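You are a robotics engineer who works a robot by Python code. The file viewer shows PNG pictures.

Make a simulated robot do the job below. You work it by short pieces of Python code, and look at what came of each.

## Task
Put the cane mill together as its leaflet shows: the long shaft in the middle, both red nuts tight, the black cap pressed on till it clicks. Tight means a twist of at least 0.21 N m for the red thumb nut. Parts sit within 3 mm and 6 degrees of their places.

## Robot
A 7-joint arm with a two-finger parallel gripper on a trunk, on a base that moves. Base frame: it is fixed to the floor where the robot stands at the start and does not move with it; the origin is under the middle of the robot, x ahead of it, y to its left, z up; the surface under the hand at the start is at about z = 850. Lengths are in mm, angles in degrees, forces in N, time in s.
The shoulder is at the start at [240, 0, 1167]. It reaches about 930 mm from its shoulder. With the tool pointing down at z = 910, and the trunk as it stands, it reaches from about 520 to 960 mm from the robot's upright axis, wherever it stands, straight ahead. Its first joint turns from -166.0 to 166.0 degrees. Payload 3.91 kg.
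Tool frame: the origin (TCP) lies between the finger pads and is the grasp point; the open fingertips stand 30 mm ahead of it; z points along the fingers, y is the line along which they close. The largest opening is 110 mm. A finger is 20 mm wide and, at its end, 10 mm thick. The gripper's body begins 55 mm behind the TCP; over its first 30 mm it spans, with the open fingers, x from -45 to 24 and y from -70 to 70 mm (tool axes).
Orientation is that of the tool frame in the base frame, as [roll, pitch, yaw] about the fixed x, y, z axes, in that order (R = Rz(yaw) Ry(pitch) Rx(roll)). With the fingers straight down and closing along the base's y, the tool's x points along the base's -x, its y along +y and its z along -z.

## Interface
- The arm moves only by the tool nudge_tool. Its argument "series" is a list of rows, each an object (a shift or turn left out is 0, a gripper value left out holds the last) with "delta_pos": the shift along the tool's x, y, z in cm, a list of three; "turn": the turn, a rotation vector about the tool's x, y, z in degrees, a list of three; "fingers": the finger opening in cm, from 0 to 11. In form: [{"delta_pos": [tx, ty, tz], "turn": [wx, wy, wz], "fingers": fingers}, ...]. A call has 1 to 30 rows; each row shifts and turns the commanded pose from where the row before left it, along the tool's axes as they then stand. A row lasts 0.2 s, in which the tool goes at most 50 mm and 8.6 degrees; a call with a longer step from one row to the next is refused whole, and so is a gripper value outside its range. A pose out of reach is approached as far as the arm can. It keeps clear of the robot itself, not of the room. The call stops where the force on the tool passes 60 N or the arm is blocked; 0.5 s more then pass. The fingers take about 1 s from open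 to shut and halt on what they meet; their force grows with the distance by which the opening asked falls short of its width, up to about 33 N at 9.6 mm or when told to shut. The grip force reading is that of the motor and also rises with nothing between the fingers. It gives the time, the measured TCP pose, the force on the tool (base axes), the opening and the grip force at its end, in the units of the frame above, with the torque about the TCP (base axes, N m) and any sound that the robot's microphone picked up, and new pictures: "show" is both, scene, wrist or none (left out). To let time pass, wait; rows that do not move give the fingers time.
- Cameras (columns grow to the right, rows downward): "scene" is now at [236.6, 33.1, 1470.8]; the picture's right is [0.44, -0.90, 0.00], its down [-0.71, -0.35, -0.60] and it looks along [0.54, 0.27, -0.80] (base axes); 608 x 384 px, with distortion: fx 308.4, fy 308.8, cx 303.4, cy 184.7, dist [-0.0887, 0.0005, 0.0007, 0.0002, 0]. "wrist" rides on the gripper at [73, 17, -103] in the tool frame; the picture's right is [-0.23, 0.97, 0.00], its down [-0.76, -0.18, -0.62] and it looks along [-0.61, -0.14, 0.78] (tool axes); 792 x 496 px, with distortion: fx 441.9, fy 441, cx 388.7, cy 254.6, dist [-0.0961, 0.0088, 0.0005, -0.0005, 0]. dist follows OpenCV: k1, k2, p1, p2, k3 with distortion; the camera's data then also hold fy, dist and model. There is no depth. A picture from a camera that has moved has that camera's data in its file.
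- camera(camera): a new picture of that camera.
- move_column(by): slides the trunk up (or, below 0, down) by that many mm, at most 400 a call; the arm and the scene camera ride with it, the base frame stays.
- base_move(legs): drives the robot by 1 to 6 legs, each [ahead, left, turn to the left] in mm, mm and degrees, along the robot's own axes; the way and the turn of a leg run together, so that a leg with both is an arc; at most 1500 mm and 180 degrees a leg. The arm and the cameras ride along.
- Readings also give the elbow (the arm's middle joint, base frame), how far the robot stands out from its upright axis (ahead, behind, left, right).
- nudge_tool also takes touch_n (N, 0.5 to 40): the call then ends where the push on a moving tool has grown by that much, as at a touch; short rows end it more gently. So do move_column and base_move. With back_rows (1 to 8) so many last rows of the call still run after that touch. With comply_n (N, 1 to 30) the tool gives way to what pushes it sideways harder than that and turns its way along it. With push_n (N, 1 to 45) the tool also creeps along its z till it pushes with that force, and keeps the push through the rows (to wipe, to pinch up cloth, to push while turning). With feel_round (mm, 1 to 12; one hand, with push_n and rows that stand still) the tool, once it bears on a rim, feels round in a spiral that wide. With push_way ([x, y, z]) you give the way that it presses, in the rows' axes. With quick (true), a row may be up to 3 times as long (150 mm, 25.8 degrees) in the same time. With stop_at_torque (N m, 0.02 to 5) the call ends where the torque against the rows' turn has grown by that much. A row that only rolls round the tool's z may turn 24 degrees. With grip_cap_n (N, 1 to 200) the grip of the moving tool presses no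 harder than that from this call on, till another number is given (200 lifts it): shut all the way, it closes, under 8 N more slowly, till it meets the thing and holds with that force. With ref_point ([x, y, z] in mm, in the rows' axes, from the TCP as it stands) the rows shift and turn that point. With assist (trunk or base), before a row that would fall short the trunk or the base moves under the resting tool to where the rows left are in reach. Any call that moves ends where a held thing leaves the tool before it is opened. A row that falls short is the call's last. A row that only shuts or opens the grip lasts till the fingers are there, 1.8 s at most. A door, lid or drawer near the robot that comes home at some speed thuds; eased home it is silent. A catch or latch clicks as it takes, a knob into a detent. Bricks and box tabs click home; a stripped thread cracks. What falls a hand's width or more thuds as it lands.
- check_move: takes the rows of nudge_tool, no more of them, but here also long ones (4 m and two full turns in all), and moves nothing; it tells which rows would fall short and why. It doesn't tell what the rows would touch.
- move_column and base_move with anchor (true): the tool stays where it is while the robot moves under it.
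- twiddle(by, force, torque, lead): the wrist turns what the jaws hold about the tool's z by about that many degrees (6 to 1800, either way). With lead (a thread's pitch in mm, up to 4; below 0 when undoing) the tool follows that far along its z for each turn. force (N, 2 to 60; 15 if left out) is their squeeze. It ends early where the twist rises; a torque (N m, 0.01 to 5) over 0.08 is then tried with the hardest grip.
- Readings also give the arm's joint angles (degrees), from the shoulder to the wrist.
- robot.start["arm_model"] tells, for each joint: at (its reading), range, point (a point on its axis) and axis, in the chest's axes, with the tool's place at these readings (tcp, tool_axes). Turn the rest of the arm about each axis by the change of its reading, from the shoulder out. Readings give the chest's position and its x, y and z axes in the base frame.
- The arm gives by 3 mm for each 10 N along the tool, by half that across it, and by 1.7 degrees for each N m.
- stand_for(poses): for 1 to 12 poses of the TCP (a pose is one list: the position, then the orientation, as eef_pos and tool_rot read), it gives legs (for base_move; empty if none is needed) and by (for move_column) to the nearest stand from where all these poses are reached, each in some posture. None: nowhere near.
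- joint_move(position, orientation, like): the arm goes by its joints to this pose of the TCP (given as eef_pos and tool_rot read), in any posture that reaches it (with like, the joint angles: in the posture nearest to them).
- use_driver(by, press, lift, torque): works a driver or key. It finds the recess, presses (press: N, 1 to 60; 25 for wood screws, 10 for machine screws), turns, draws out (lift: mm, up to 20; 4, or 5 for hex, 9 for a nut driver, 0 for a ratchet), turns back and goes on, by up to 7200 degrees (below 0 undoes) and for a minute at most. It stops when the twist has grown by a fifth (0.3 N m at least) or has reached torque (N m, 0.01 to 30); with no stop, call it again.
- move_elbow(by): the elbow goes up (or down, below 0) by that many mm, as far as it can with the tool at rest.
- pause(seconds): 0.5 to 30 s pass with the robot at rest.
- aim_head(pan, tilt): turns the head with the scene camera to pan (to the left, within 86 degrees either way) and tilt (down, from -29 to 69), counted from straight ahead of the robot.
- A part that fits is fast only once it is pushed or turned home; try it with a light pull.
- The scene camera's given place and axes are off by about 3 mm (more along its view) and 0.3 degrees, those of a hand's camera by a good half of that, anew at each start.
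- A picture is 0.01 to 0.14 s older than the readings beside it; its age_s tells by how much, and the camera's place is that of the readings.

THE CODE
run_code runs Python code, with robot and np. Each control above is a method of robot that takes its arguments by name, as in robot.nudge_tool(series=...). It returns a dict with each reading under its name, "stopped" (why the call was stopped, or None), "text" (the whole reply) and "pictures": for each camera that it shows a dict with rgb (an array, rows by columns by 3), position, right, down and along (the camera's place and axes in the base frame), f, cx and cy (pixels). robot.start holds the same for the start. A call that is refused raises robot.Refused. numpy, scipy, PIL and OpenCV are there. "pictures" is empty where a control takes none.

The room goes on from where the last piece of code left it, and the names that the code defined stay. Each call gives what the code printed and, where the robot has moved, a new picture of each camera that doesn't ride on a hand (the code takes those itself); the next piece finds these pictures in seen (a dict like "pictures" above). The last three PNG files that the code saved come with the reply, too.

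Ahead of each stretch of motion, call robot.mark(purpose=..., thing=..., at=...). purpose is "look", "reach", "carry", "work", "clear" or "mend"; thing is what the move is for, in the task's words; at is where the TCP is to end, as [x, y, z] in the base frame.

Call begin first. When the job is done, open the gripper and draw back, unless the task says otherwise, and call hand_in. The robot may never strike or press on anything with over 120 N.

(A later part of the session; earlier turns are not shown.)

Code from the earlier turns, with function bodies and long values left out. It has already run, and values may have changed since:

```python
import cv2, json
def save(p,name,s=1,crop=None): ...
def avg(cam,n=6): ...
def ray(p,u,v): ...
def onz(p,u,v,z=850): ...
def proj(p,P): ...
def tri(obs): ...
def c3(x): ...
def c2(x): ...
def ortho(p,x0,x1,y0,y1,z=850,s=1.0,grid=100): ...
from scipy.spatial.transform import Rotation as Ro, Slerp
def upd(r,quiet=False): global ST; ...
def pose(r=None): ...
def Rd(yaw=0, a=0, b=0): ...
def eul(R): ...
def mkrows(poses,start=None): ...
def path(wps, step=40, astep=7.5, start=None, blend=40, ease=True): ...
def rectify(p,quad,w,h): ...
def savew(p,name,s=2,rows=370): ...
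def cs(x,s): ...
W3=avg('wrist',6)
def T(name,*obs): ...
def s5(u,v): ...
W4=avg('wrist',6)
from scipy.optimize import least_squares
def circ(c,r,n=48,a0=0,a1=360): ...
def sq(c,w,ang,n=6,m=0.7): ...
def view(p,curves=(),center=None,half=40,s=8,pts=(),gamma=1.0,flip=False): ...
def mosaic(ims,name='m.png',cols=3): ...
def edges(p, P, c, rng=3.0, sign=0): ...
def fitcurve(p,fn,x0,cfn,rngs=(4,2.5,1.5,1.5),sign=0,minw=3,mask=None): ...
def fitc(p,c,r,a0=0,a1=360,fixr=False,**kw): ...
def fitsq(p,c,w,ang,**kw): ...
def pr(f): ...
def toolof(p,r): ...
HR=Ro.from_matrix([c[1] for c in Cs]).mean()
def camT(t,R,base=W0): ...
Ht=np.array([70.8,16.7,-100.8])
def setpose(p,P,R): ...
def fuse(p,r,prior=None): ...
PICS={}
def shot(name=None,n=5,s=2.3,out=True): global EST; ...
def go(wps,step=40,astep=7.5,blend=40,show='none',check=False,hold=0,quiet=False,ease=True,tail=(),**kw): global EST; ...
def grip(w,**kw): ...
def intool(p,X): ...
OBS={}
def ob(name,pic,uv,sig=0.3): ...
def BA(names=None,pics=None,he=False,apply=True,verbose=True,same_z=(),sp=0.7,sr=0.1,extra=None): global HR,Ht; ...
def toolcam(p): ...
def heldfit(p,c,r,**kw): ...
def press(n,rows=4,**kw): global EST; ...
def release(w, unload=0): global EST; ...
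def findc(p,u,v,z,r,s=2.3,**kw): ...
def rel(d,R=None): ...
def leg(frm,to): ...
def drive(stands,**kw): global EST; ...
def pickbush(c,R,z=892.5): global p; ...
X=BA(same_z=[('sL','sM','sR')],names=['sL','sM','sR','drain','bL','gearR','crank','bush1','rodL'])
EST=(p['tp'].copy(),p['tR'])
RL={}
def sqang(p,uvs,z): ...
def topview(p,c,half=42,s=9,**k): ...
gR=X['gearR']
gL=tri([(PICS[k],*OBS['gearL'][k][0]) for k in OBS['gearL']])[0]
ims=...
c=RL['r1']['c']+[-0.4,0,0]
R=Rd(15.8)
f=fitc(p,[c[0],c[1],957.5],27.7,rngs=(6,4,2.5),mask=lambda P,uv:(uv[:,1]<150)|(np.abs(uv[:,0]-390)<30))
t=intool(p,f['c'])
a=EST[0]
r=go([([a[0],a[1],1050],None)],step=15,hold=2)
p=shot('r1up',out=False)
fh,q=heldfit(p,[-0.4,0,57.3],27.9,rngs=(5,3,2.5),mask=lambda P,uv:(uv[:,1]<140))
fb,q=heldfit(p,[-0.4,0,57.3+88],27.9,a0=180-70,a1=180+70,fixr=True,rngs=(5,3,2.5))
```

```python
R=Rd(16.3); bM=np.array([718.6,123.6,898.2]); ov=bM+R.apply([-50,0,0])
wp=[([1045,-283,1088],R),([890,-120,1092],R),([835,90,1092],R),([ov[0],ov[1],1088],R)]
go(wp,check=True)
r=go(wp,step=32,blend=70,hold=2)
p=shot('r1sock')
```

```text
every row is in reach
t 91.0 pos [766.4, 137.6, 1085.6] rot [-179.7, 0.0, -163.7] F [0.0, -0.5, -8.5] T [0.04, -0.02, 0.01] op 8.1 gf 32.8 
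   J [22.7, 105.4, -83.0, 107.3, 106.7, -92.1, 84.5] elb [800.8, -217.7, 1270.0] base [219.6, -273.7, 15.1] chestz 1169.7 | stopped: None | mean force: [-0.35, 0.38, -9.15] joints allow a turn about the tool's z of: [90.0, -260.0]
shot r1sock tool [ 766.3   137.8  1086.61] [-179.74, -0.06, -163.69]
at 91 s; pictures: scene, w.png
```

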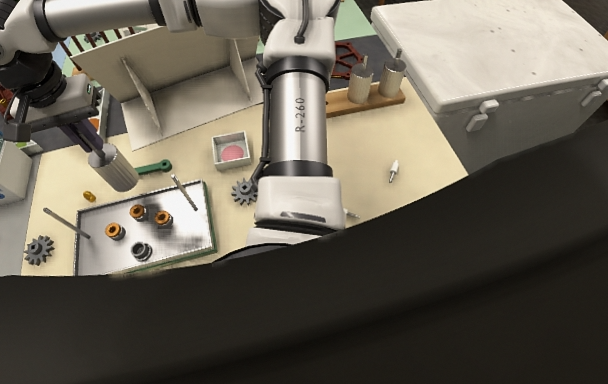

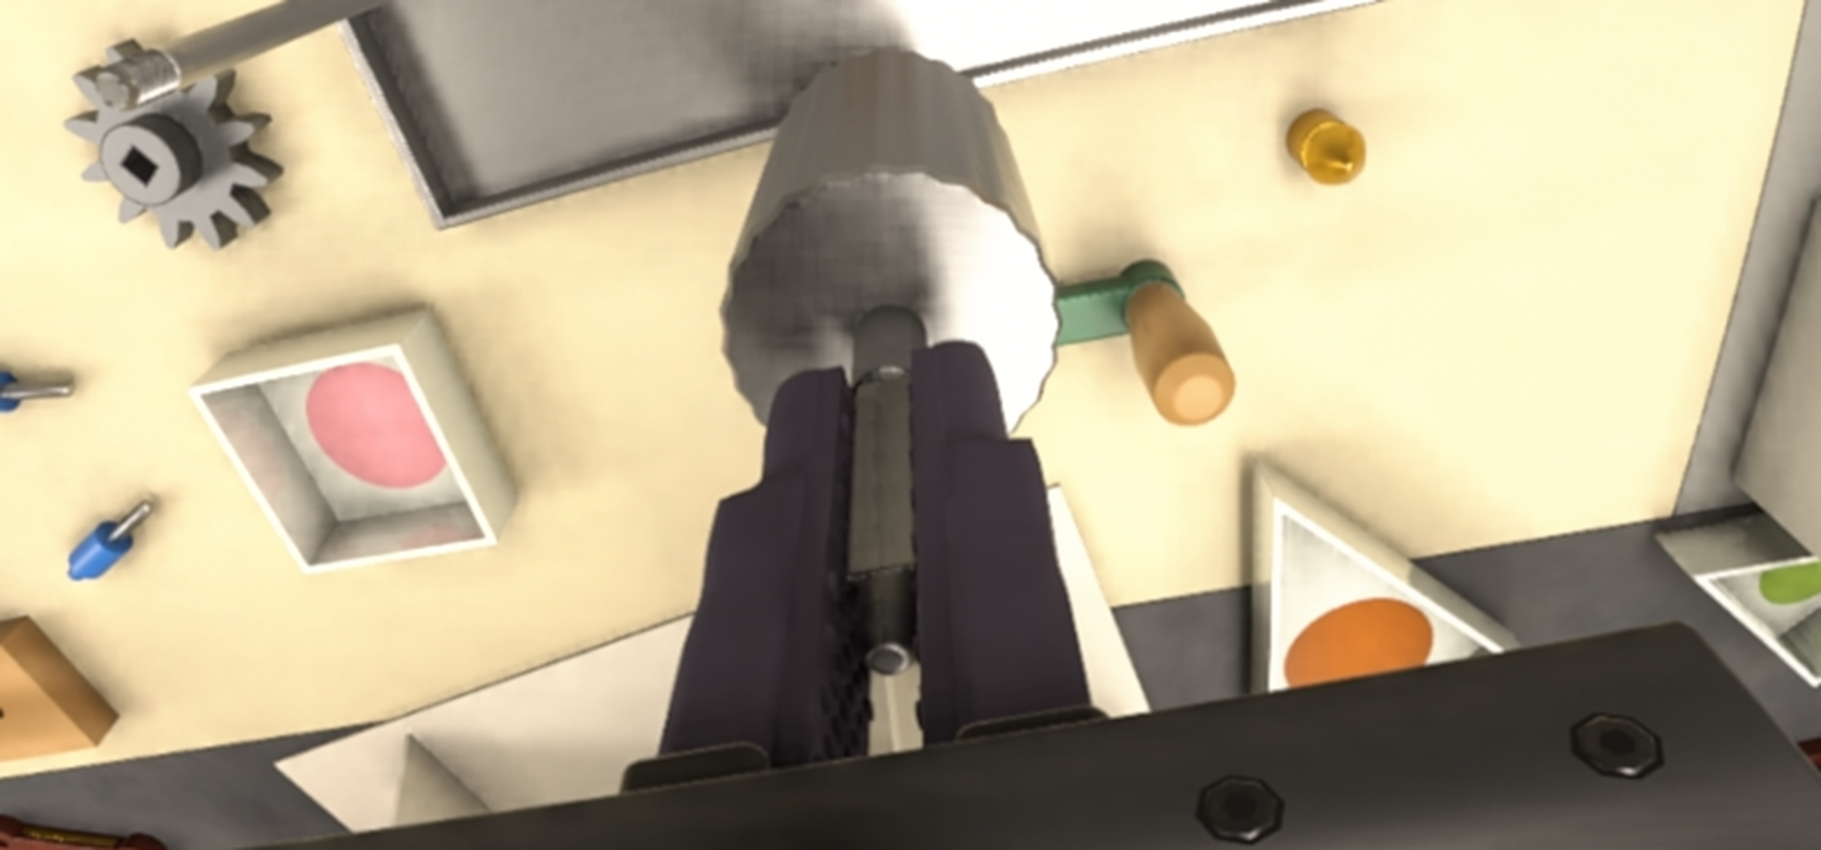

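```python
def rollerfit(p,zt):
    fh,q=heldfit(p,[-0.2,-0.5,zt],27.9,rngs=(5,3,2.5),mask=lambda P,uv:(uv[:,1]<140)|((uv[:,1]<165)&(np.abs(uv[:,0]-388)>60))); 
    fb,q=heldfit(p,[0.5,-0.5,zt+87.5],27.9,a0=180-75,a1=180+75,fixr=True,rngs=(6,3,2.5)); pr(fh); pr(fb)
    return fh,fb,q
fh,fb,q=rollerfit(p,57.8)
g=fitc(p,X['gearR'],13,rngs=(5,3,1.5,1.5)); pr(g); print(X['gearR'])
pin=fb['t']+(fb['t']-fh['t'])*0.1*[1,1,0]; print(pin)
tgt=bM-R.apply(pin); print(tgt)
r=go([([tgt[0]+10,tgt[1]+3,1080],R),([tgt[0],tgt[1],1071],R)],step=20,blend=10,hold=1)
p=shot('r1low')
```

```text
{'c': [0.6, -0.63, -57.8], 'r': 28.05, 'res': 0.92, 'n': 26, 'uv': [386.82, 147.33], 't': [-0.6, -0.63, 57.8]}
{'c': [-1.52, -0.4, -145.3], 'r': 27.9, 'res': 0.48, 'n': 42, 'uv': [386.82, 75.53], 't': [1.52, -0.4, 145.3]}
{'c': [787.5, -97.46, 876.64], 'r': 12.71, 'res': 0.22, 'n': 42, 'uv': [61.06, 72.26]}
[786.59317866 -97.26098741 876.64103607]
[  1.72982211  -0.37528687 145.3       ]
[ 720.15496188  124.4457058  1043.5       ]
t 92.3 pos [720.0, 125.6, 1069.8] rot [-179.8, 0.0, -163.7] F [0.1, 0.2, -9.1] T [0.04, -0.01, 0.0] op 8.1 gf 32.9 
   J [23.6, 105.4, -82.8, 115.8, 107.0, -89.7, 91.8] elb [800.7, -230.2, 1266.6] base [219.6, -273.7, 15.1] chestz 1169.7 | stopped: None | joints allow a turn about the tool's z of: [80.0, -260.0]
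shot r1low tool [ 719.98  125.18 1070.51] [-179.82, -0.01, -163.69]
at 92 s; pictures: scene, w.png
```

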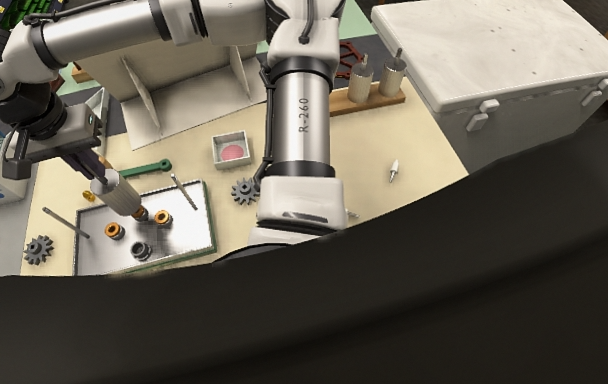

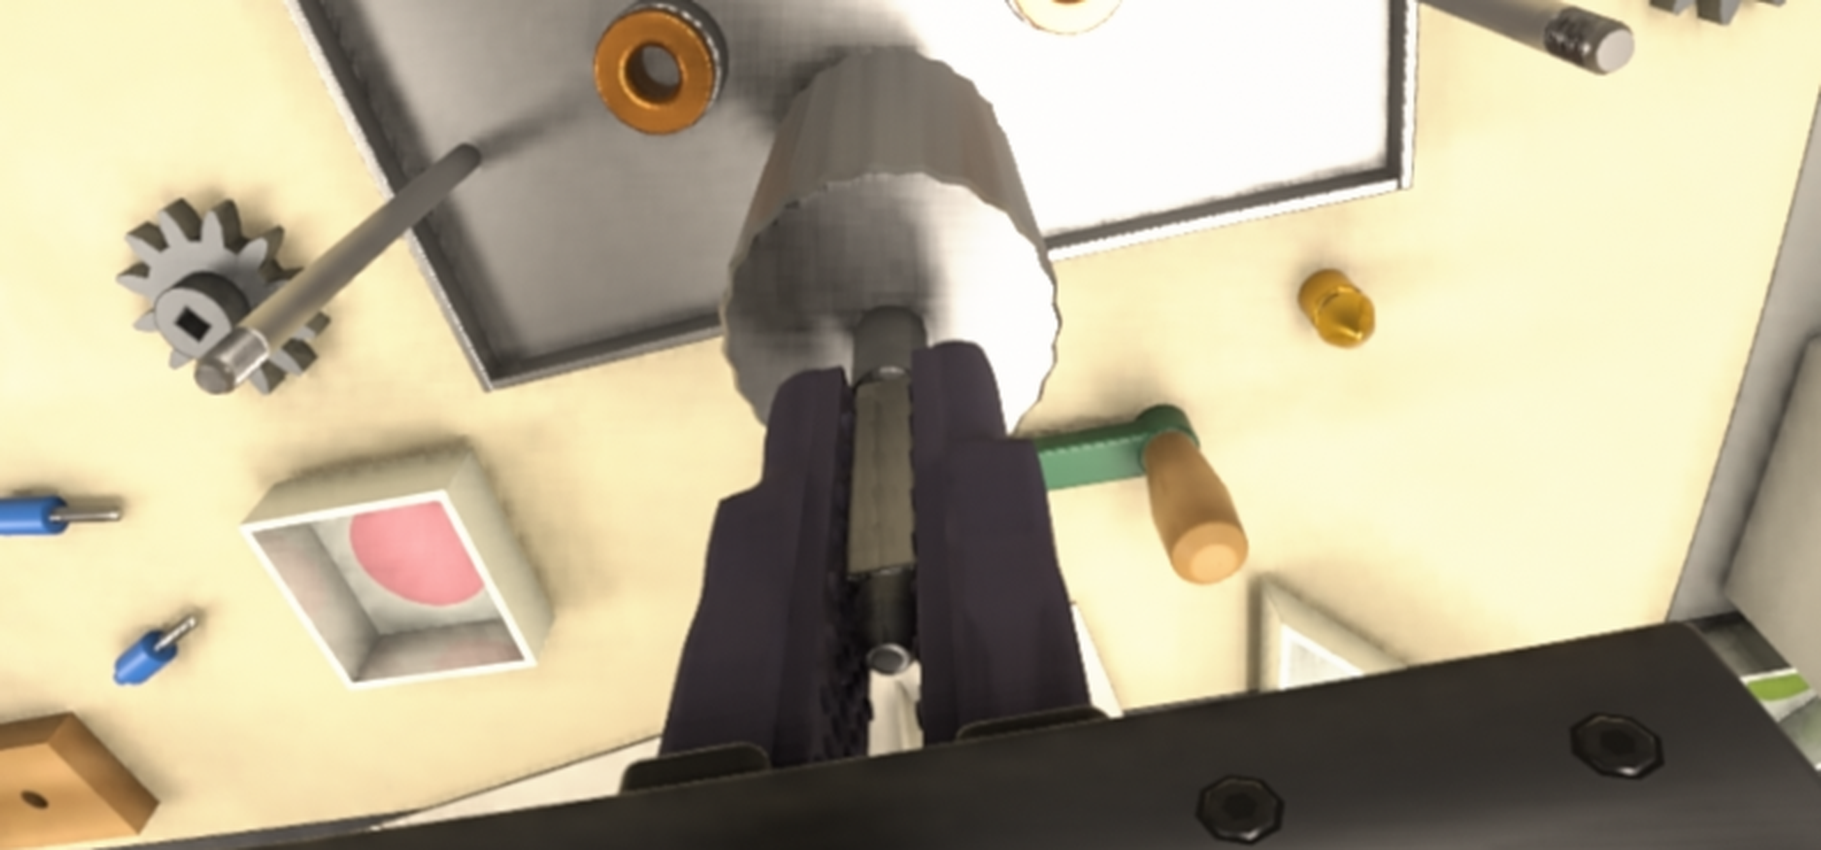

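```python
fR=findc(p,654,71,898.2,15); ob('bR','r1low',fR['uv'])
fL=fitc(p,X['bL'],14.85,fixr=True,a0=-60,a1=70,rngs=(4,2,1.5)); pr(fL)
ob('rodL','r1low',(cs(1614,2.3),cs(50,2.3)),0.5); ob('rodR','r1low',(cs(214,2.3),cs(377,2.3)),0.5); ob('rodR','r1sock',(cs(114,2.3),cs(90,2.3)),0.5)
ob('gearR','r1low',(cs(193,2.3),cs(323,2.3)),0.4); ob('gearR','r1sock',(cs(140,2.3),cs(164,2.3)),0.4)
ob('handle','r1low',(cs(1211,2.3),cs(561,2.3)),0.5); ob('handle','r1sock',(cs(1197,2.3),cs(397,2.3)),0.5)
m1=fR['c']+X['sM']-X['sR']; m2=fL['c']+X['sM']-X['sL']; print(m1,m2)
fh,fb,q=rollerfit(p,57.8)
e=intool(p,m1*0.7+m2*0.3); print(e,pin)
```

```text
{'c': [703.91, 63.85, 898.2], 'r': 15.49, 'res': 0.3, 'n': 46, 'uv': [284.38, 31.38]}
{'c': [674.81, 164.41, 898.32], 'r': 14.85, 'res': 0.13, 'n': 38, 'uv': [465.3, -13.57]}
[717.73801796 122.55289939 898.18500282] [718.81438683 123.54349369 898.31277149]
{'c': [0.49, -0.51, -57.8], 'r': 27.93, 'res': 1.38, 'n': 27, 'uv': [387.03, 147.0], 't': [-0.49, -0.51, 57.8]}
{'c': [-1.36, -0.55, -145.3], 'r': 27.9, 'res': 0.54, 'n': 40, 'uv': [386.62, 75.87], 't': [1.36, -0.55, 145.3]}
[  2.46620493  -1.16142354 172.2881156 ] [  1.72982211  -0.37528687 145.3       ]
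at 92 s; pictures: none, as the robot has not moved
```

```python
fR=fitc(p,[704.3,64,898.2],14.87,fixr=True,a0=-150,a1=30,rngs=(3,2,1.5)); pr(fR); ob('bR','r1low',fR['uv'])
mosaic([view(p,[circ(fR['c'],14.87),circ(fR['c'],7.8)],half=45,s=8)])
m1=fR['c']+X['sM']-X['sR']; e=intool(p,m1*0.6+m2*0.4); print(m1,e)
d=(e-np.array([1.5,-0.5,0]))*[1,1,0]; print(d)
a=rel(d)
r=go([([a[0],a[1],1067],R),([a[0],a[1],1036],R)],step=2.5,touch_n=12,ease=False,blend=0)
```

```text
{'c': [704.39, 63.14, 898.2], 'r': 14.87, 'res': 0.23, 'n': 47, 'uv': [283.21, 32.19]}
[718.21050947 121.841611   898.18500282] [  2.1828327   -1.58581884 172.27661145]
[ 0.6828327  -1.08581884  0.        ]
t 96.0 pos [719.4, 122.2, 1041.0] rot [179.7, 0.1, -163.7] F [-0.4, -0.4, -8.8] T [-0.02, -0.02, 0.02] op 8.1 gf 33.3 
   J [24.2, 103.3, -85.8, 117.9, 103.5, -87.1, 92.6] elb [801.5, -233.7, 1256.4] base [219.6, -273.7, 15.1] chestz 1168.7 | stopped: stopped in row 14: the force on the tool changed by as much as was asked; the commanded pose now lies on the row's line, as far along as the tool got | joints allow a turn about the tool's z of: [80.0, -260.0] stopped in row 14: the force on the tool changed by as much as was asked; the commanded pose now lies on the row's line, as far along as the tool got
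at 96 s; pictures: scene, m.png
```

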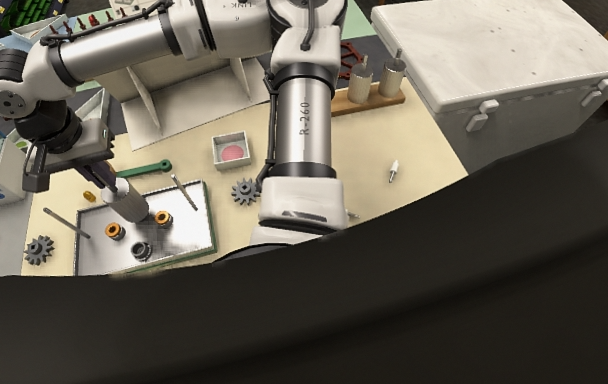

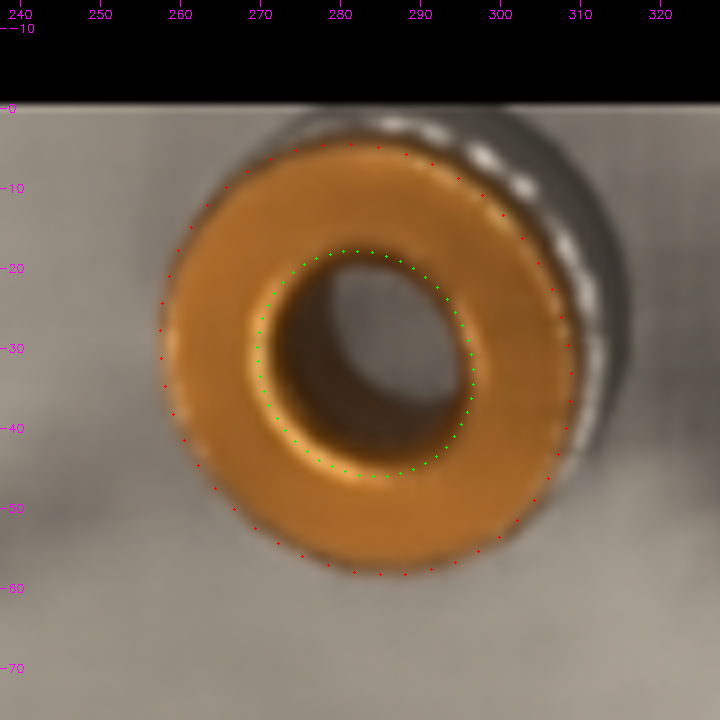

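```python
r=go([(rel([0,0,2.0]),None)],hold=2)
robot.mark(purpose='clear',thing='roller with the long shaft',at=[719,122,1110])
r=release(30)
p=shot('r1in')
```

```text
t 96.6 pos [719.9, 122.7, 1041.0] rot [179.7, 0.1, -163.7] F [-0.5, -0.2, -8.4] T [-0.02, -0.03, 0.03] op 8.1 gf 33.1 
   J [24.2, 103.2, -85.8, 117.9, 103.5, -87.2, 92.6] elb [801.5, -233.7, 1256.4] base [219.6, -273.7, 15.1] chestz 1168.8 | stopped: None | mean force: [-0.1, 0.4, -8.4] joints allow a turn about the tool's z of: [80.0, -260.0]
t 97.6 pos [718.2, 121.3, 1042.1] rot [179.7, 0.1, -163.7] F [0.5, 0.2, 0.1] T [-0.01, -0.03, 0.01] op 30.4 gf 0.0 
   J [24.1, 103.2, -85.9, 117.9, 103.4, -87.2, 92.7] elb [802.8, -230.4, 1256.0] base [219.6, -273.7, 15.1] chestz 1168.9 | stopped: None | mean force: [0.02, 0.18, -2.68] joints allow a turn about the tool's z of: [80.0, -260.0]
shot r1in tool [ 718.25  122.08 1042.12] [179.68, 0.09, -163.71]
at 98 s; pictures: scene, w.png
```

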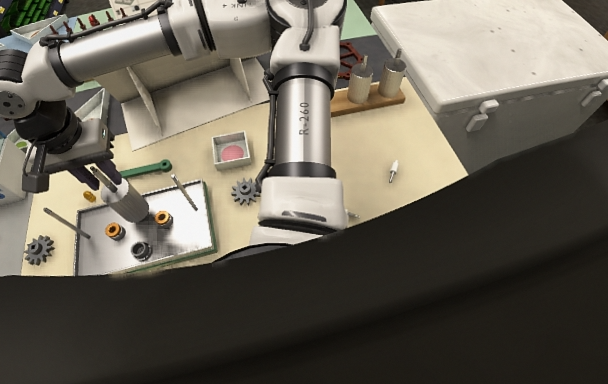

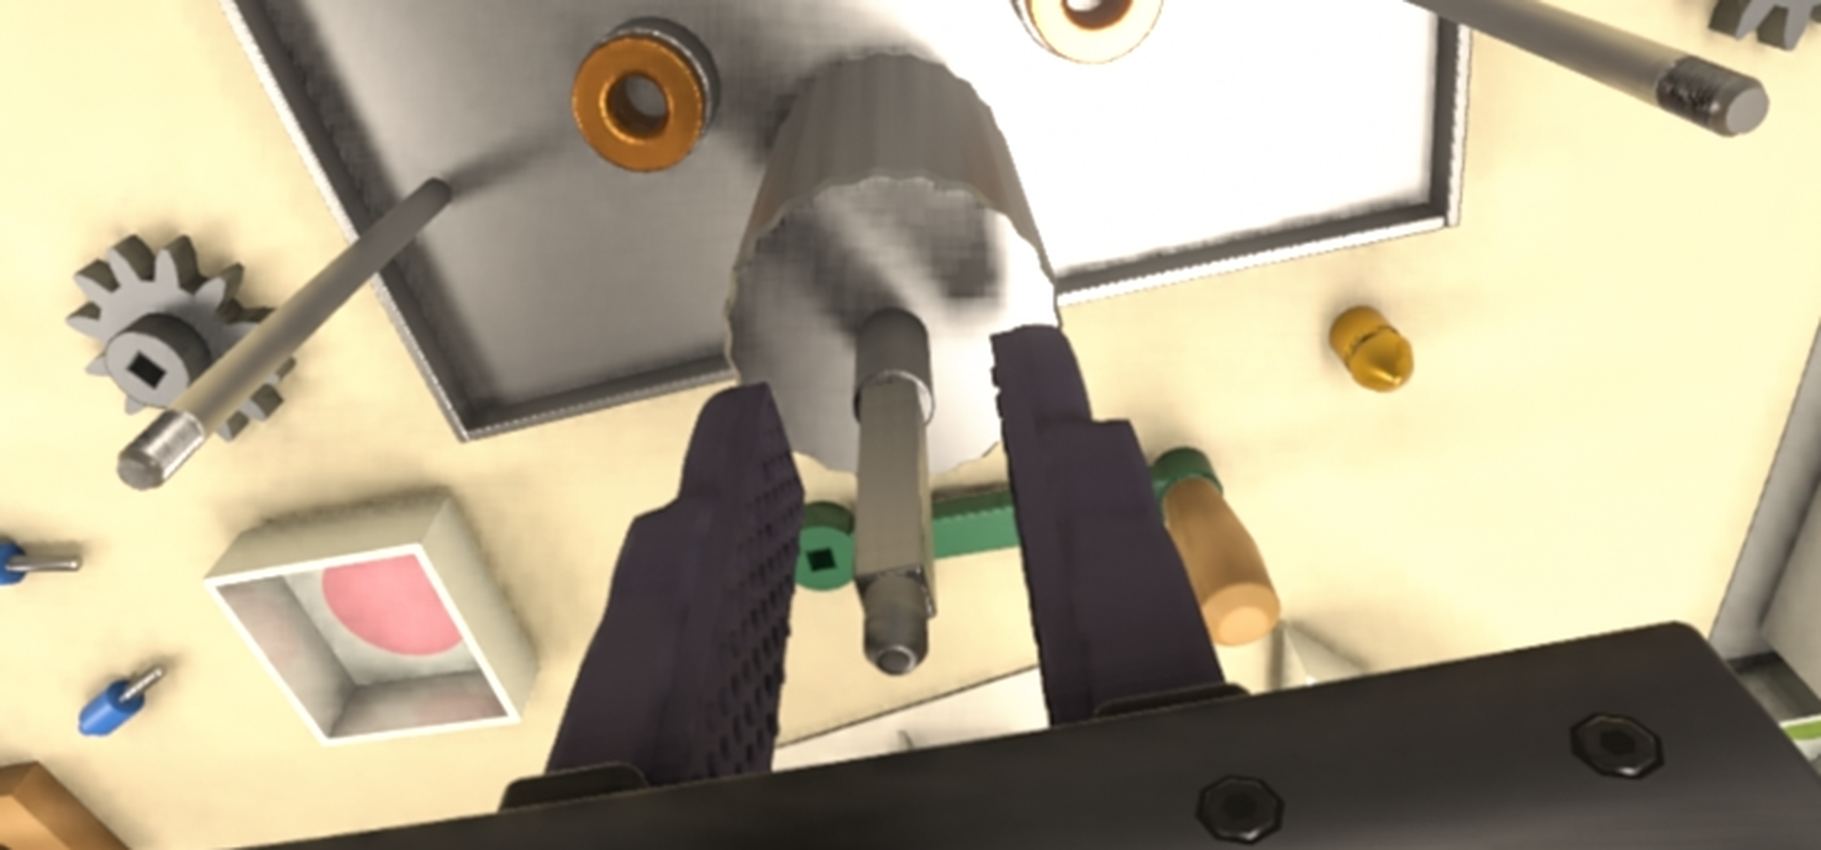

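```python
fR=fitc(p,[704.3,64,898.2],14.87,fixr=True,a0=-150,a1=30,rngs=(4,2,1.5)); pr(fR); ob('bR','r1in',fR['uv'])
ob('rodL','r1in',(cs(1746,2.3),cs(110,2.3)),0.5); ob('rodR','r1in',(cs(140,2.3),cs(467,2.3)),0.5); ob('gearR','r1in',(cs(146,2.3),cs(370,2.3)),0.4); ob('crank','r1in',(cs(821,2.3),cs(559,2.3)),0.4); ob('handle','r1in',(cs(1241,2.3),cs(623,2.3)),0.5)
ob('rodR','W3',(cs(468,2.3),cs(537,2.3)),1.5)
X=BA(same_z=[('sL','sM','sR'),('bL','bR'),('rodL','rodR')],names=['sL','sM','sR','drain','bL','bR','gearR','crank','bush1','rodL','rodR','handle'])
def online(p,uv,xy):
    o,d=ray(p,*uv); t=((np.array(xy[:2])-o[:2])@d[:2])/(d[:2]@d[:2]); return o+t*d
ft=fitc(p,[718.3,123.3,984],27.9,rngs=(5,3,2.5),mask=lambda P,uv:(uv[:,1]<135)|((uv[:,1]>190)&(np.abs(uv[:,0]-390)>18)&(np.abs(uv[:,0]-390)<40))); pr(ft); print(online(p,ft['uv'],X['sM']),online(p,(cs(896,2.3),cs(659,2.3)),X['sM']))
robot.mark(purpose='reach',thing='second roller',at=[1074,-376,1013])
wp=[([718.5,122.5,1118],None),([900,-150,1118],Rd(16),30),([1068,-376,1075],Rd(16),30),([1072,-376,1060],Rd(16),30)]
go(wp,check=True)
r=go(wp,step=45,blend=30,hold=1)
p=shot('r2over')
```

```text
{'c': [703.74, 63.49, 898.2], 'r': 14.87, 'res': 0.14, 'n': 44, 'uv': [276.56, 46.37]}
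W0 [ 0.3  -0.26  0.44 -0.06 -0.07  0.01]
W3 [ 0.77  0.52  0.44  0.04  0.05 -0.02]
W4 [ 0.9  -1.11 -0.06 -0.05 -0.01  0.02]
b1over [ 0.01  0.03 -0.26 -0.01 -0.03  0.07]
b1pre [-0.07 -0.46  0.11 -0.    0.   -0.  ]
b2sock [-0.75 -0.81  0.19 -0.03 -0.02 -0.03]
b3sock [-1.31  0.85 -1.52  0.05 -0.05 -0.1 ]
r1in [0.66 0.36 0.44 0.06 0.05 0.04]
r1low [ 0.04  0.75  0.3   0.03  0.02 -0.07]
r1sock [-0.15  0.37 -0.35 -0.04 -0.05 -0.03]
stsock [-0.58 -0.35 -0.15 -0.01  0.    0.17]
sL [674.06 163.84 890.2 ] sd [0.3 0.3 0.7] {}
sM [718.16 123.03 890.19] sd [0.4 0.3 0.8] {}
sR [704.34  64.33 890.21] sd [0.4 0.3 0.7] {}
drain [634.41  97.54 883.01] sd [0.3 0.3 0.8] {}
bL [674.85 164.77 898.27] sd [0.4 0.5 0.8] {}
bR [704.37  63.94 898.27] sd [0.4 0.4 0.8] {}
gearR [786.52 -97.23 876.83] sd [0.5 0.8 1. ] {}
crank [858.2  106.74 863.65] sd [0.8 0.3 1. ] {}
bush1 [858.89  36.35 868.96] sd [0.9 0.5 1.6] {}
rodL [ 665.76  231.27 1011.86] sd [0.4 0.6 0.7] {}
rodR [ 733.08    3.72 1011.83] sd [0.5 0.6 0.7] {'W3': [-0.6, 5.9]}
handle [824.77 226.97 929.9 ] sd [1.9 1.2 2.7] {}
{'c': [720.28, 123.23, 984.0], 'r': 27.55, 'res': 0.33, 'n': 26, 'uv': [388.83, 148.18]}
[718.15713147 123.08072024 988.57214116] [ 718.18803572  122.61863853 1065.34757234]
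every row is in reach
t 101.6 pos [1071.8, -372.8, 1060.6] rot [180.0, 0.0, -164.0] F [-0.2, 0.8, -0.4] T [-0.02, 0.06, -0.02] op 30.4 gf 0.0 
   J [61.9, 96.6, -84.5, 64.0, 93.5, -97.9, 1.7] elb [719.5, -446.0, 1216.0] base [219.6, -273.7, 15.1] chestz 1168.9 | stopped: None | joints allow a turn about the tool's z of: [170.0, -170.0]
shot r2over tool [1071.8  -372.89 1061.27] [179.98, -0.1, -164.1]
at 102 s; pictures: scene, w.png
```

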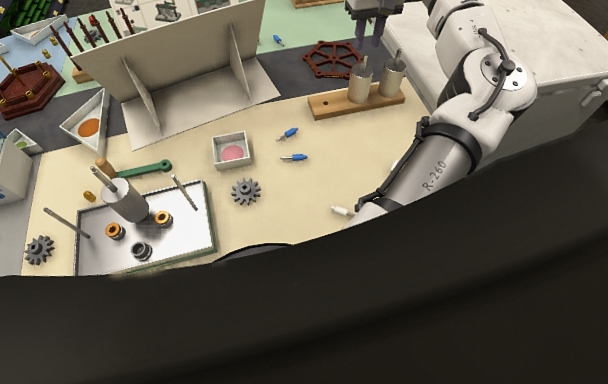

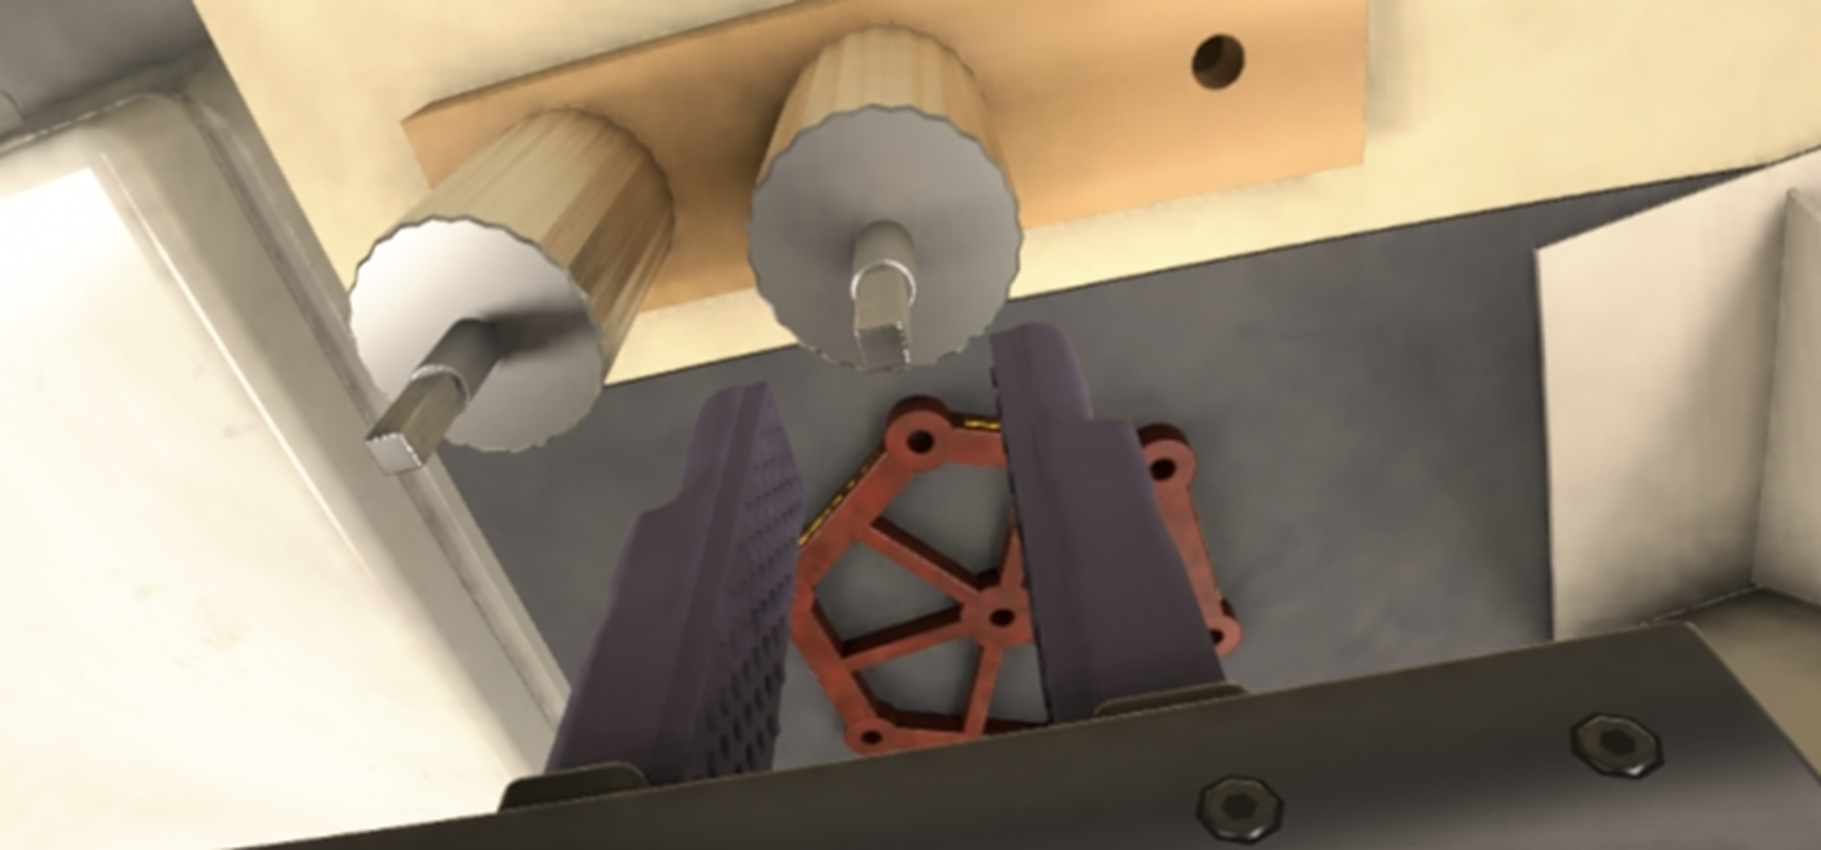

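```python
f=findc(p,885,238,957.5,27.8,rngs=(5,3,2.5)); c=f['c']; f3=findc(p,477,335,957.5,27.8,rngs=(5,3,2.5))
def pickroller(c):
    global p
    R=Rd(15.8)
    r=go([([c[0],c[1],1042],R,26),([c[0],c[1],1014.5],R,26)],step=20,blend=10)
    p=shot('rpre',out=False); f=fitc(p,[p['tp'][0],p['tp'][1],957.5],27.8,rngs=(7,4,2.5),mask=lambda P,uv:(uv[:,1]<140)|(np.abs(uv[:,0]-390)<35)); pr(f); t=intool(p,f['c']); print(t)
    mosaic([view(p,[circ(f['c'],f['r']),circ([*f['c'][:2],870],f['r']),circ([*f['c'][:2],981],6,24)],center=(390,130),half=(130,125),s=3)])
    assert np.abs(t[:2]).max()<2.5 and abs(f['r']-27.9)<0.8
    r=grip(0); assert 5<r['opening']<9
    return t
t=pickroller(c)
robot.mark(purpose='carry',thing='second roller',at=[674,164,1042])
a=EST[0]; R=Rd(1.3); bL=np.array([674.5,164.3,898.2])
wp=[([a[0],a[1],1060],None),([1000,-290,1150],Rd(14)),([800,-70,1200],Rd(8)),([650,70,1195],Rd(3)),([655,170,1150],R),([664,172,1085],R)]
go(wp,check=True)
```

```text
{'c': [1073.47, -374.94, 957.5], 'r': 28.11, 'res': 0.72, 'n': 45, 'uv': [383.61, 107.84]}
{'c': [1098.45, -463.7, 957.5], 'r': 27.61, 'res': 0.6, 'n': 42, 'uv': [206.72, 149.75]}
t 102.8 pos [1075.8, -377.0, 1013.2] rot [-179.9, 0.4, -164.1] F [0.1, 0.4, 0.4] T [0.0, 0.03, 0.0] op 26.2 gf 0.0 
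   J [62.6, 92.5, -85.7, 65.2, 90.3, -94.6, 1.8] elb [723.5, -451.8, 1187.6] base [219.6, -273.7, 15.1] chestz 1168.9 | stopped: None | joints allow a turn about the tool's z of: [170.0, -170.0]
shot rpre tool [1075.34 -377.12 1013.59] [-179.89, 0.39, -164.12]
{'c': [1073.92, -375.68, 957.5], 'r': 27.79, 'res': 1.03, 'n': 31, 'uv': [392.04, 143.26]}
[ 1.35800582  1.88045601 56.07613962]
t 103.5 pos [1073.9, -375.9, 1015.1] rot [179.8, 0.4, -164.0] F [-0.8, 3.0, -0.5] T [0.15, -0.01, 0.03] op 7.9 gf 33.2 
   J [62.6, 92.4, -85.6, 65.2, 90.5, -94.6, 1.8] elb [719.5, -449.5, 1186.0] base [219.6, -273.7, 15.1] chestz 1168.9 | stopped: None | mean force: [-0.47, 1.05, -0.06] joints allow a turn about the tool's z of: [170.0, -170.0]
every row is in reach
at 104 s; pictures: scene, m.png
```

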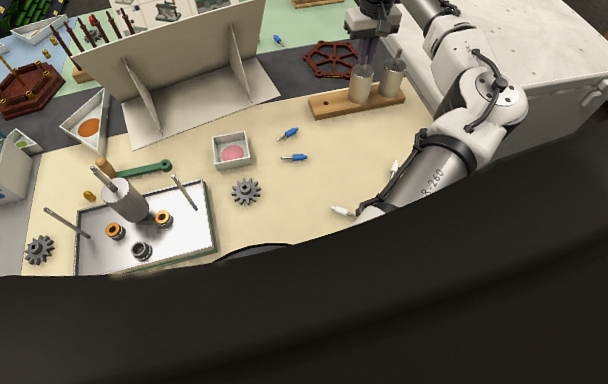

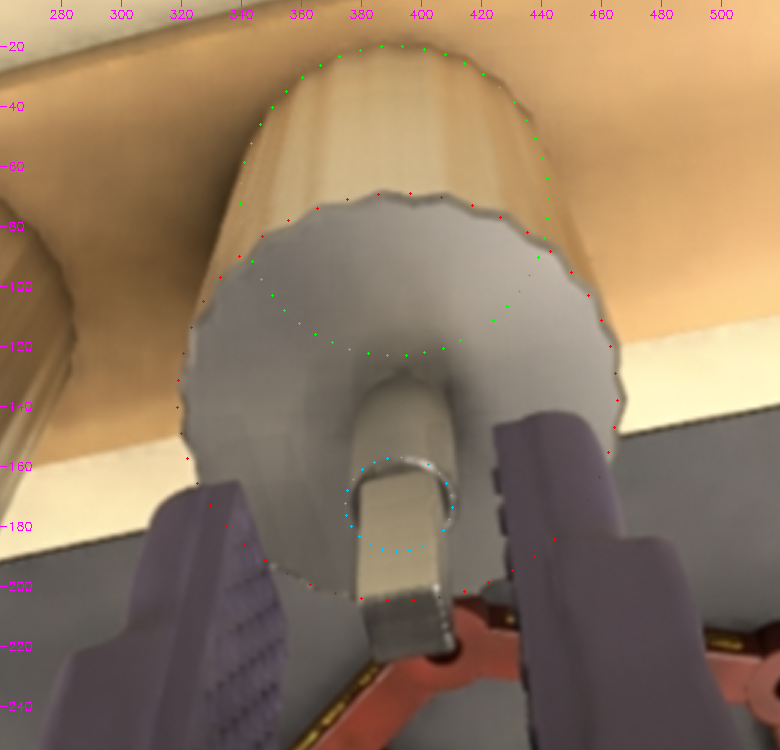

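```python
wp[0]=([a[0]-0.3,a[1]+0.8,1060],None); wp[-1]=([668,170,1074],R)
r=go(wp,step=34,blend=50,hold=2)
p=shot('r2sock')
```

```text
t 109.7 pos [668.5, 171.1, 1073.7] rot [-179.9, -0.1, -178.4] F [-0.2, 0.2, -8.4] T [-0.02, -0.02, 0.02] op 7.9 gf 33.0 
   J [13.8, 106.1, -83.3, 114.1, 107.4, -89.5, 114.5] elb [795.4, -163.1, 1273.7] base [219.6, -273.7, 15.1] chestz 1168.3 | stopped: None | mean force: [-0.39, -0.34, -8.91] joints allow a turn about the tool's z of: [60.0, -290.0]
shot r2sock tool [ 668.06  170.56 1073.93] [-179.84, -0.07, -178.41]
at 110 s; pictures: scene, w.png
```

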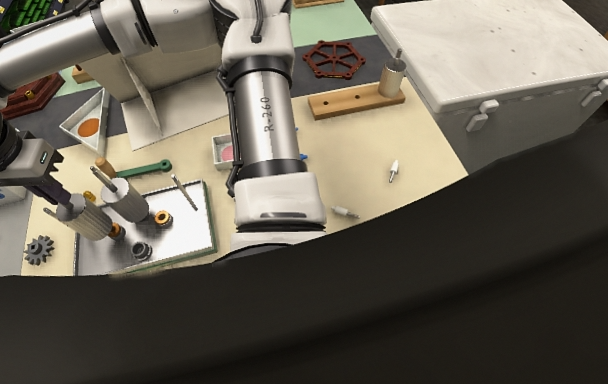

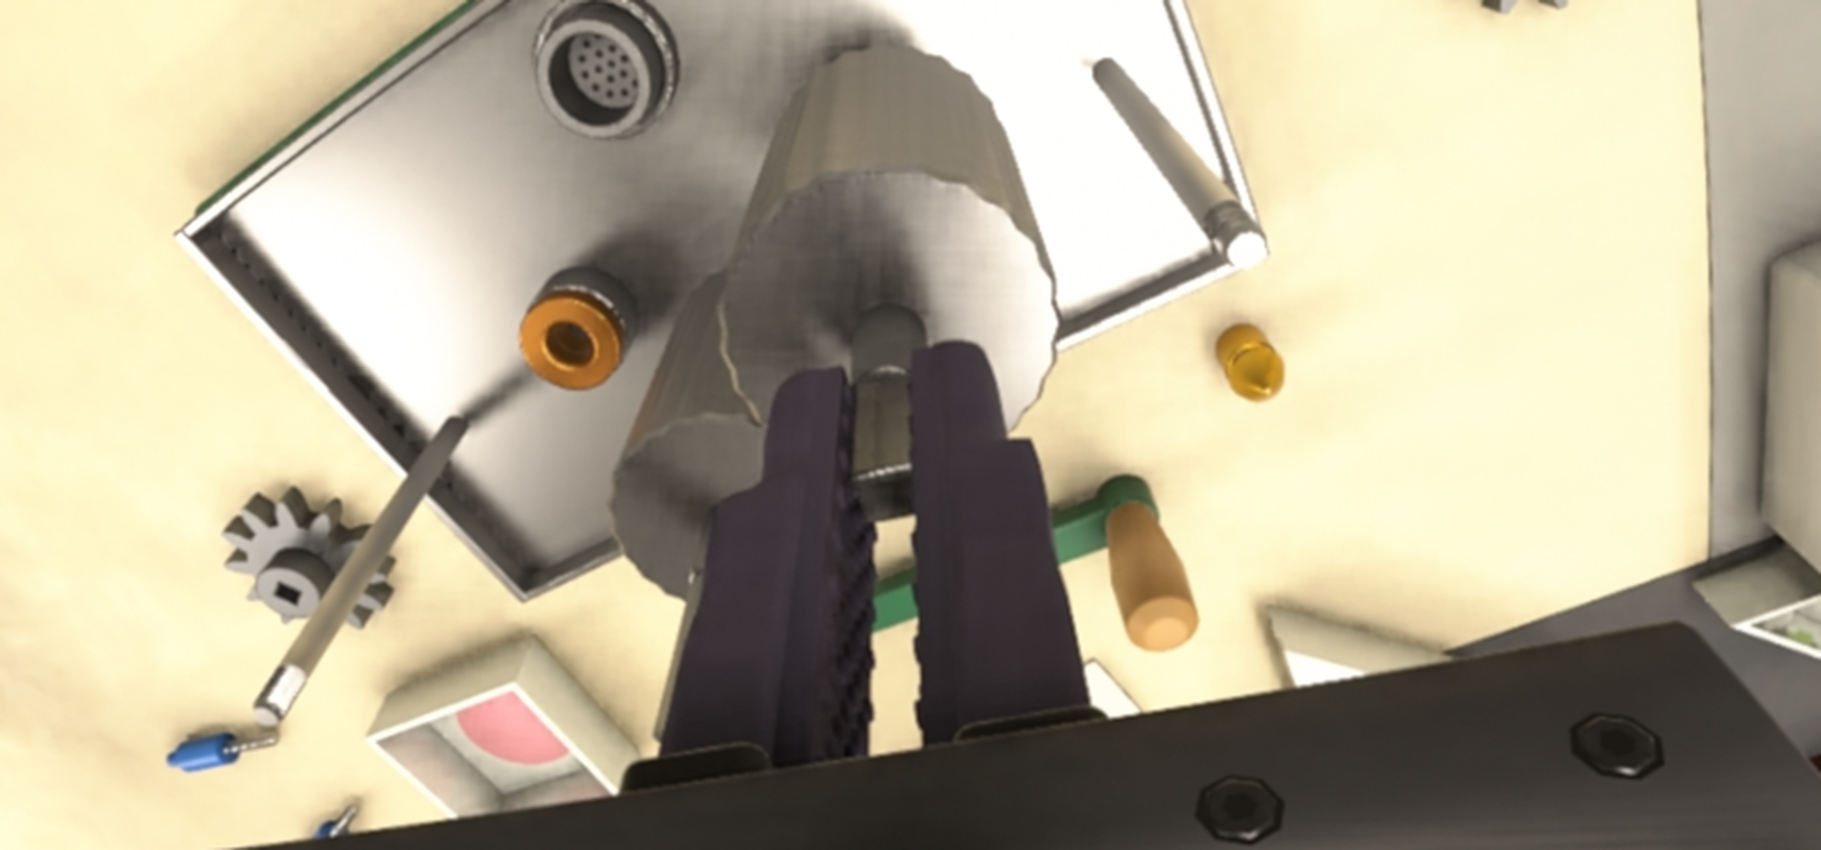

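```python
def locate(p,pts,sp=1.0,sr=0.12,MAP=None):
    global EST
    MAP=MAP or X; P0,R0=p['tp'].copy(),p['tR']
    def f(x):
        P=P0+x[:3]; R=Ro.from_rotvec(x[3:],degrees=True)*R0; c=camT(P+R.apply(Ht),R*HR)
        return np.r_[np.ravel([(proj(c,MAP[n])-np.array(uv[:2]))/(uv[2] if len(uv)>2 else 0.6) for n,uv in pts.items()]),x[:3]/sp,x[3:]/sr]
    s=least_squares(f,np.zeros(6),loss='soft_l1',f_scale=2); x=s.x
    setpose(p,P0+x[:3],Ro.from_rotvec(x[3:],degrees=True)*R0); EST=(p['tp'].copy(),p['tR'])
    print('locate',x.round(2),{n:(proj(p,MAP[n])-np.array(uv[:2])).round(1).tolist() for n,uv in pts.items()})
def P23(u,v,s=0.6): return (cs(u,2.3),cs(v,2.3),s)
fR=fitc(p,X['bR'],14.87,fixr=True,a0=-130,a1=50,rngs=(4,2,1.5)); pr(fR)
locate(p,dict(bR=(*fR['uv'],0.4),rodL=P23(1246,248),rodR=P23(265,716,1),gearR=P23(287,594),handle=P23(1165,632,1.5)))
fs_=findc(p,599,76,900,14.5,rngs=(2,1.5,1.5))
fh,fb,q=rollerfit(p,57.5)
pin=fb['t']+[0.1,0,0]; tgt=bL-R.apply(pin); print(tgt)
r=go([([tgt[0],tgt[1],1068],R)],step=8,hold=1)
p=shot('r2low',out=False)
fR=fitc(p,X['bR'],14.87,fixr=True,a0=-130,a1=50,rngs=(4,2,1.5)); fs2_=fitc(p,fs_['c'],14.5,rngs=(3,1.5,1.5)); pr(fR); pr(fs2_)
e=intool(p,bL+((fR['c']-X['bR'])+(fs2_['c']-fs_['c']))/2*[1,1,0]); print(e,pin)
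```

```text
{'c': [704.19, 64.37, 898.27], 'r': 14.87, 'res': 0.12, 'n': 46, 'uv': [247.14, 150.1]}
locate [-0.25  0.59  0.93 -0.04 -0.   -0.05] {'bR': [-0.5, 0.3], 'rodL': [0.6, -0.1], 'rodR': [0.5, -1.2], 'gearR': [0.2, -0.1], 'handle': [-1.3, 0.5]}
{'c': [634.83, 99.37, 900.0], 'r': 14.28, 'res': 0.14, 'n': 47, 'uv': [257.8, 34.22]}
{'c': [0.58, -0.99, -57.5], 'r': 27.99, 'res': 1.1, 'n': 25, 'uv': [385.89, 147.79], 't': [-0.58, -0.99, 57.5]}
{'c': [-2.32, -0.52, -145.0], 'r': 27.9, 'res': 0.45, 'n': 43, 'uv': [386.27, 74.29], 't': [2.32, -0.52, 145.0]}
[ 676.91138742  164.8710886  1043.2       ]
t 110.6 pos [678.0, 163.5, 1067.0] rot [-179.8, 0.0, -178.9] F [-0.3, 0.3, -8.6] T [-0.03, -0.02, 0.01] op 7.9 gf 33.4 
   J [15.2, 105.3, -83.9, 114.5, 106.5, -89.2, 113.9] elb [800.6, -175.7, 1269.9] base [219.6, -273.7, 15.1] chestz 1168.3 | stopped: None | joints allow a turn about the tool's z of: [60.0, -290.0]
shot r2low tool [ 677.47  163.75 1067.35] [-179.82, -0.02, -178.91]
{'c': [704.83, 63.15, 898.27], 'r': 14.87, 'res': 0.11, 'n': 45, 'uv': [248.28, 141.72]}
{'c': [635.7, 98.02, 900.0], 'r': 14.28, 'res': 0.14, 'n': 35, 'uv': [258.66, 19.54]}
[2.24332444e+00 6.26742259e-02 1.69155732e+02] [  2.42372323  -0.51623366 145.        ]
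at 111 s; pictures: scene
```

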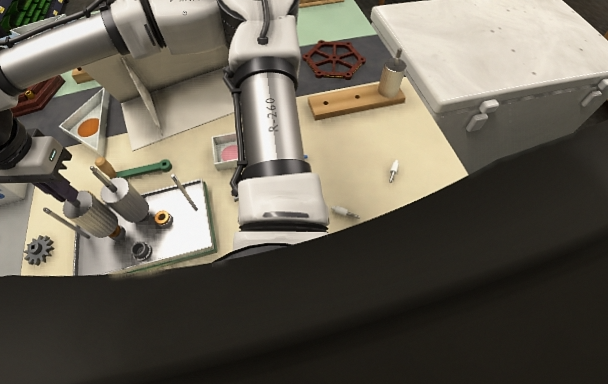

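```python
a=rel([-0.3,0.4,0])
r=go([([a[0],a[1],1064],R),([a[0],a[1],1034],R)],step=3,touch_n=12,ease=False,blend=0)
p=shot('r2in')
```

```text
t 113.8 pos [677.2, 163.6, 1042.3] rot [179.7, 0.0, -178.9] F [-0.6, 0.3, -8.2] T [-0.04, 0.0, -0.03] op 7.9 gf 32.3 
   J [15.3, 103.8, -86.5, 115.8, 103.8, -86.9, 114.5] elb [803.5, -176.6, 1255.9] base [219.6, -273.7, 15.1] chestz 1168.6 | stopped: stopped in row 12: the force on the tool changed by as much as was asked; the commanded pose now lies on the row's line, as far along as the tool got | joints allow a turn about the tool's z of: [60.0, -280.0] stopped in row 12: the force on the tool changed by as much as was asked; the commanded pose now lies on the row's line, as far along as the tool got
shot r2in tool [ 677.46  164.29 1042.18] [179.7, -0.02, -178.9]
at 114 s; pictures: scene, w.png
```

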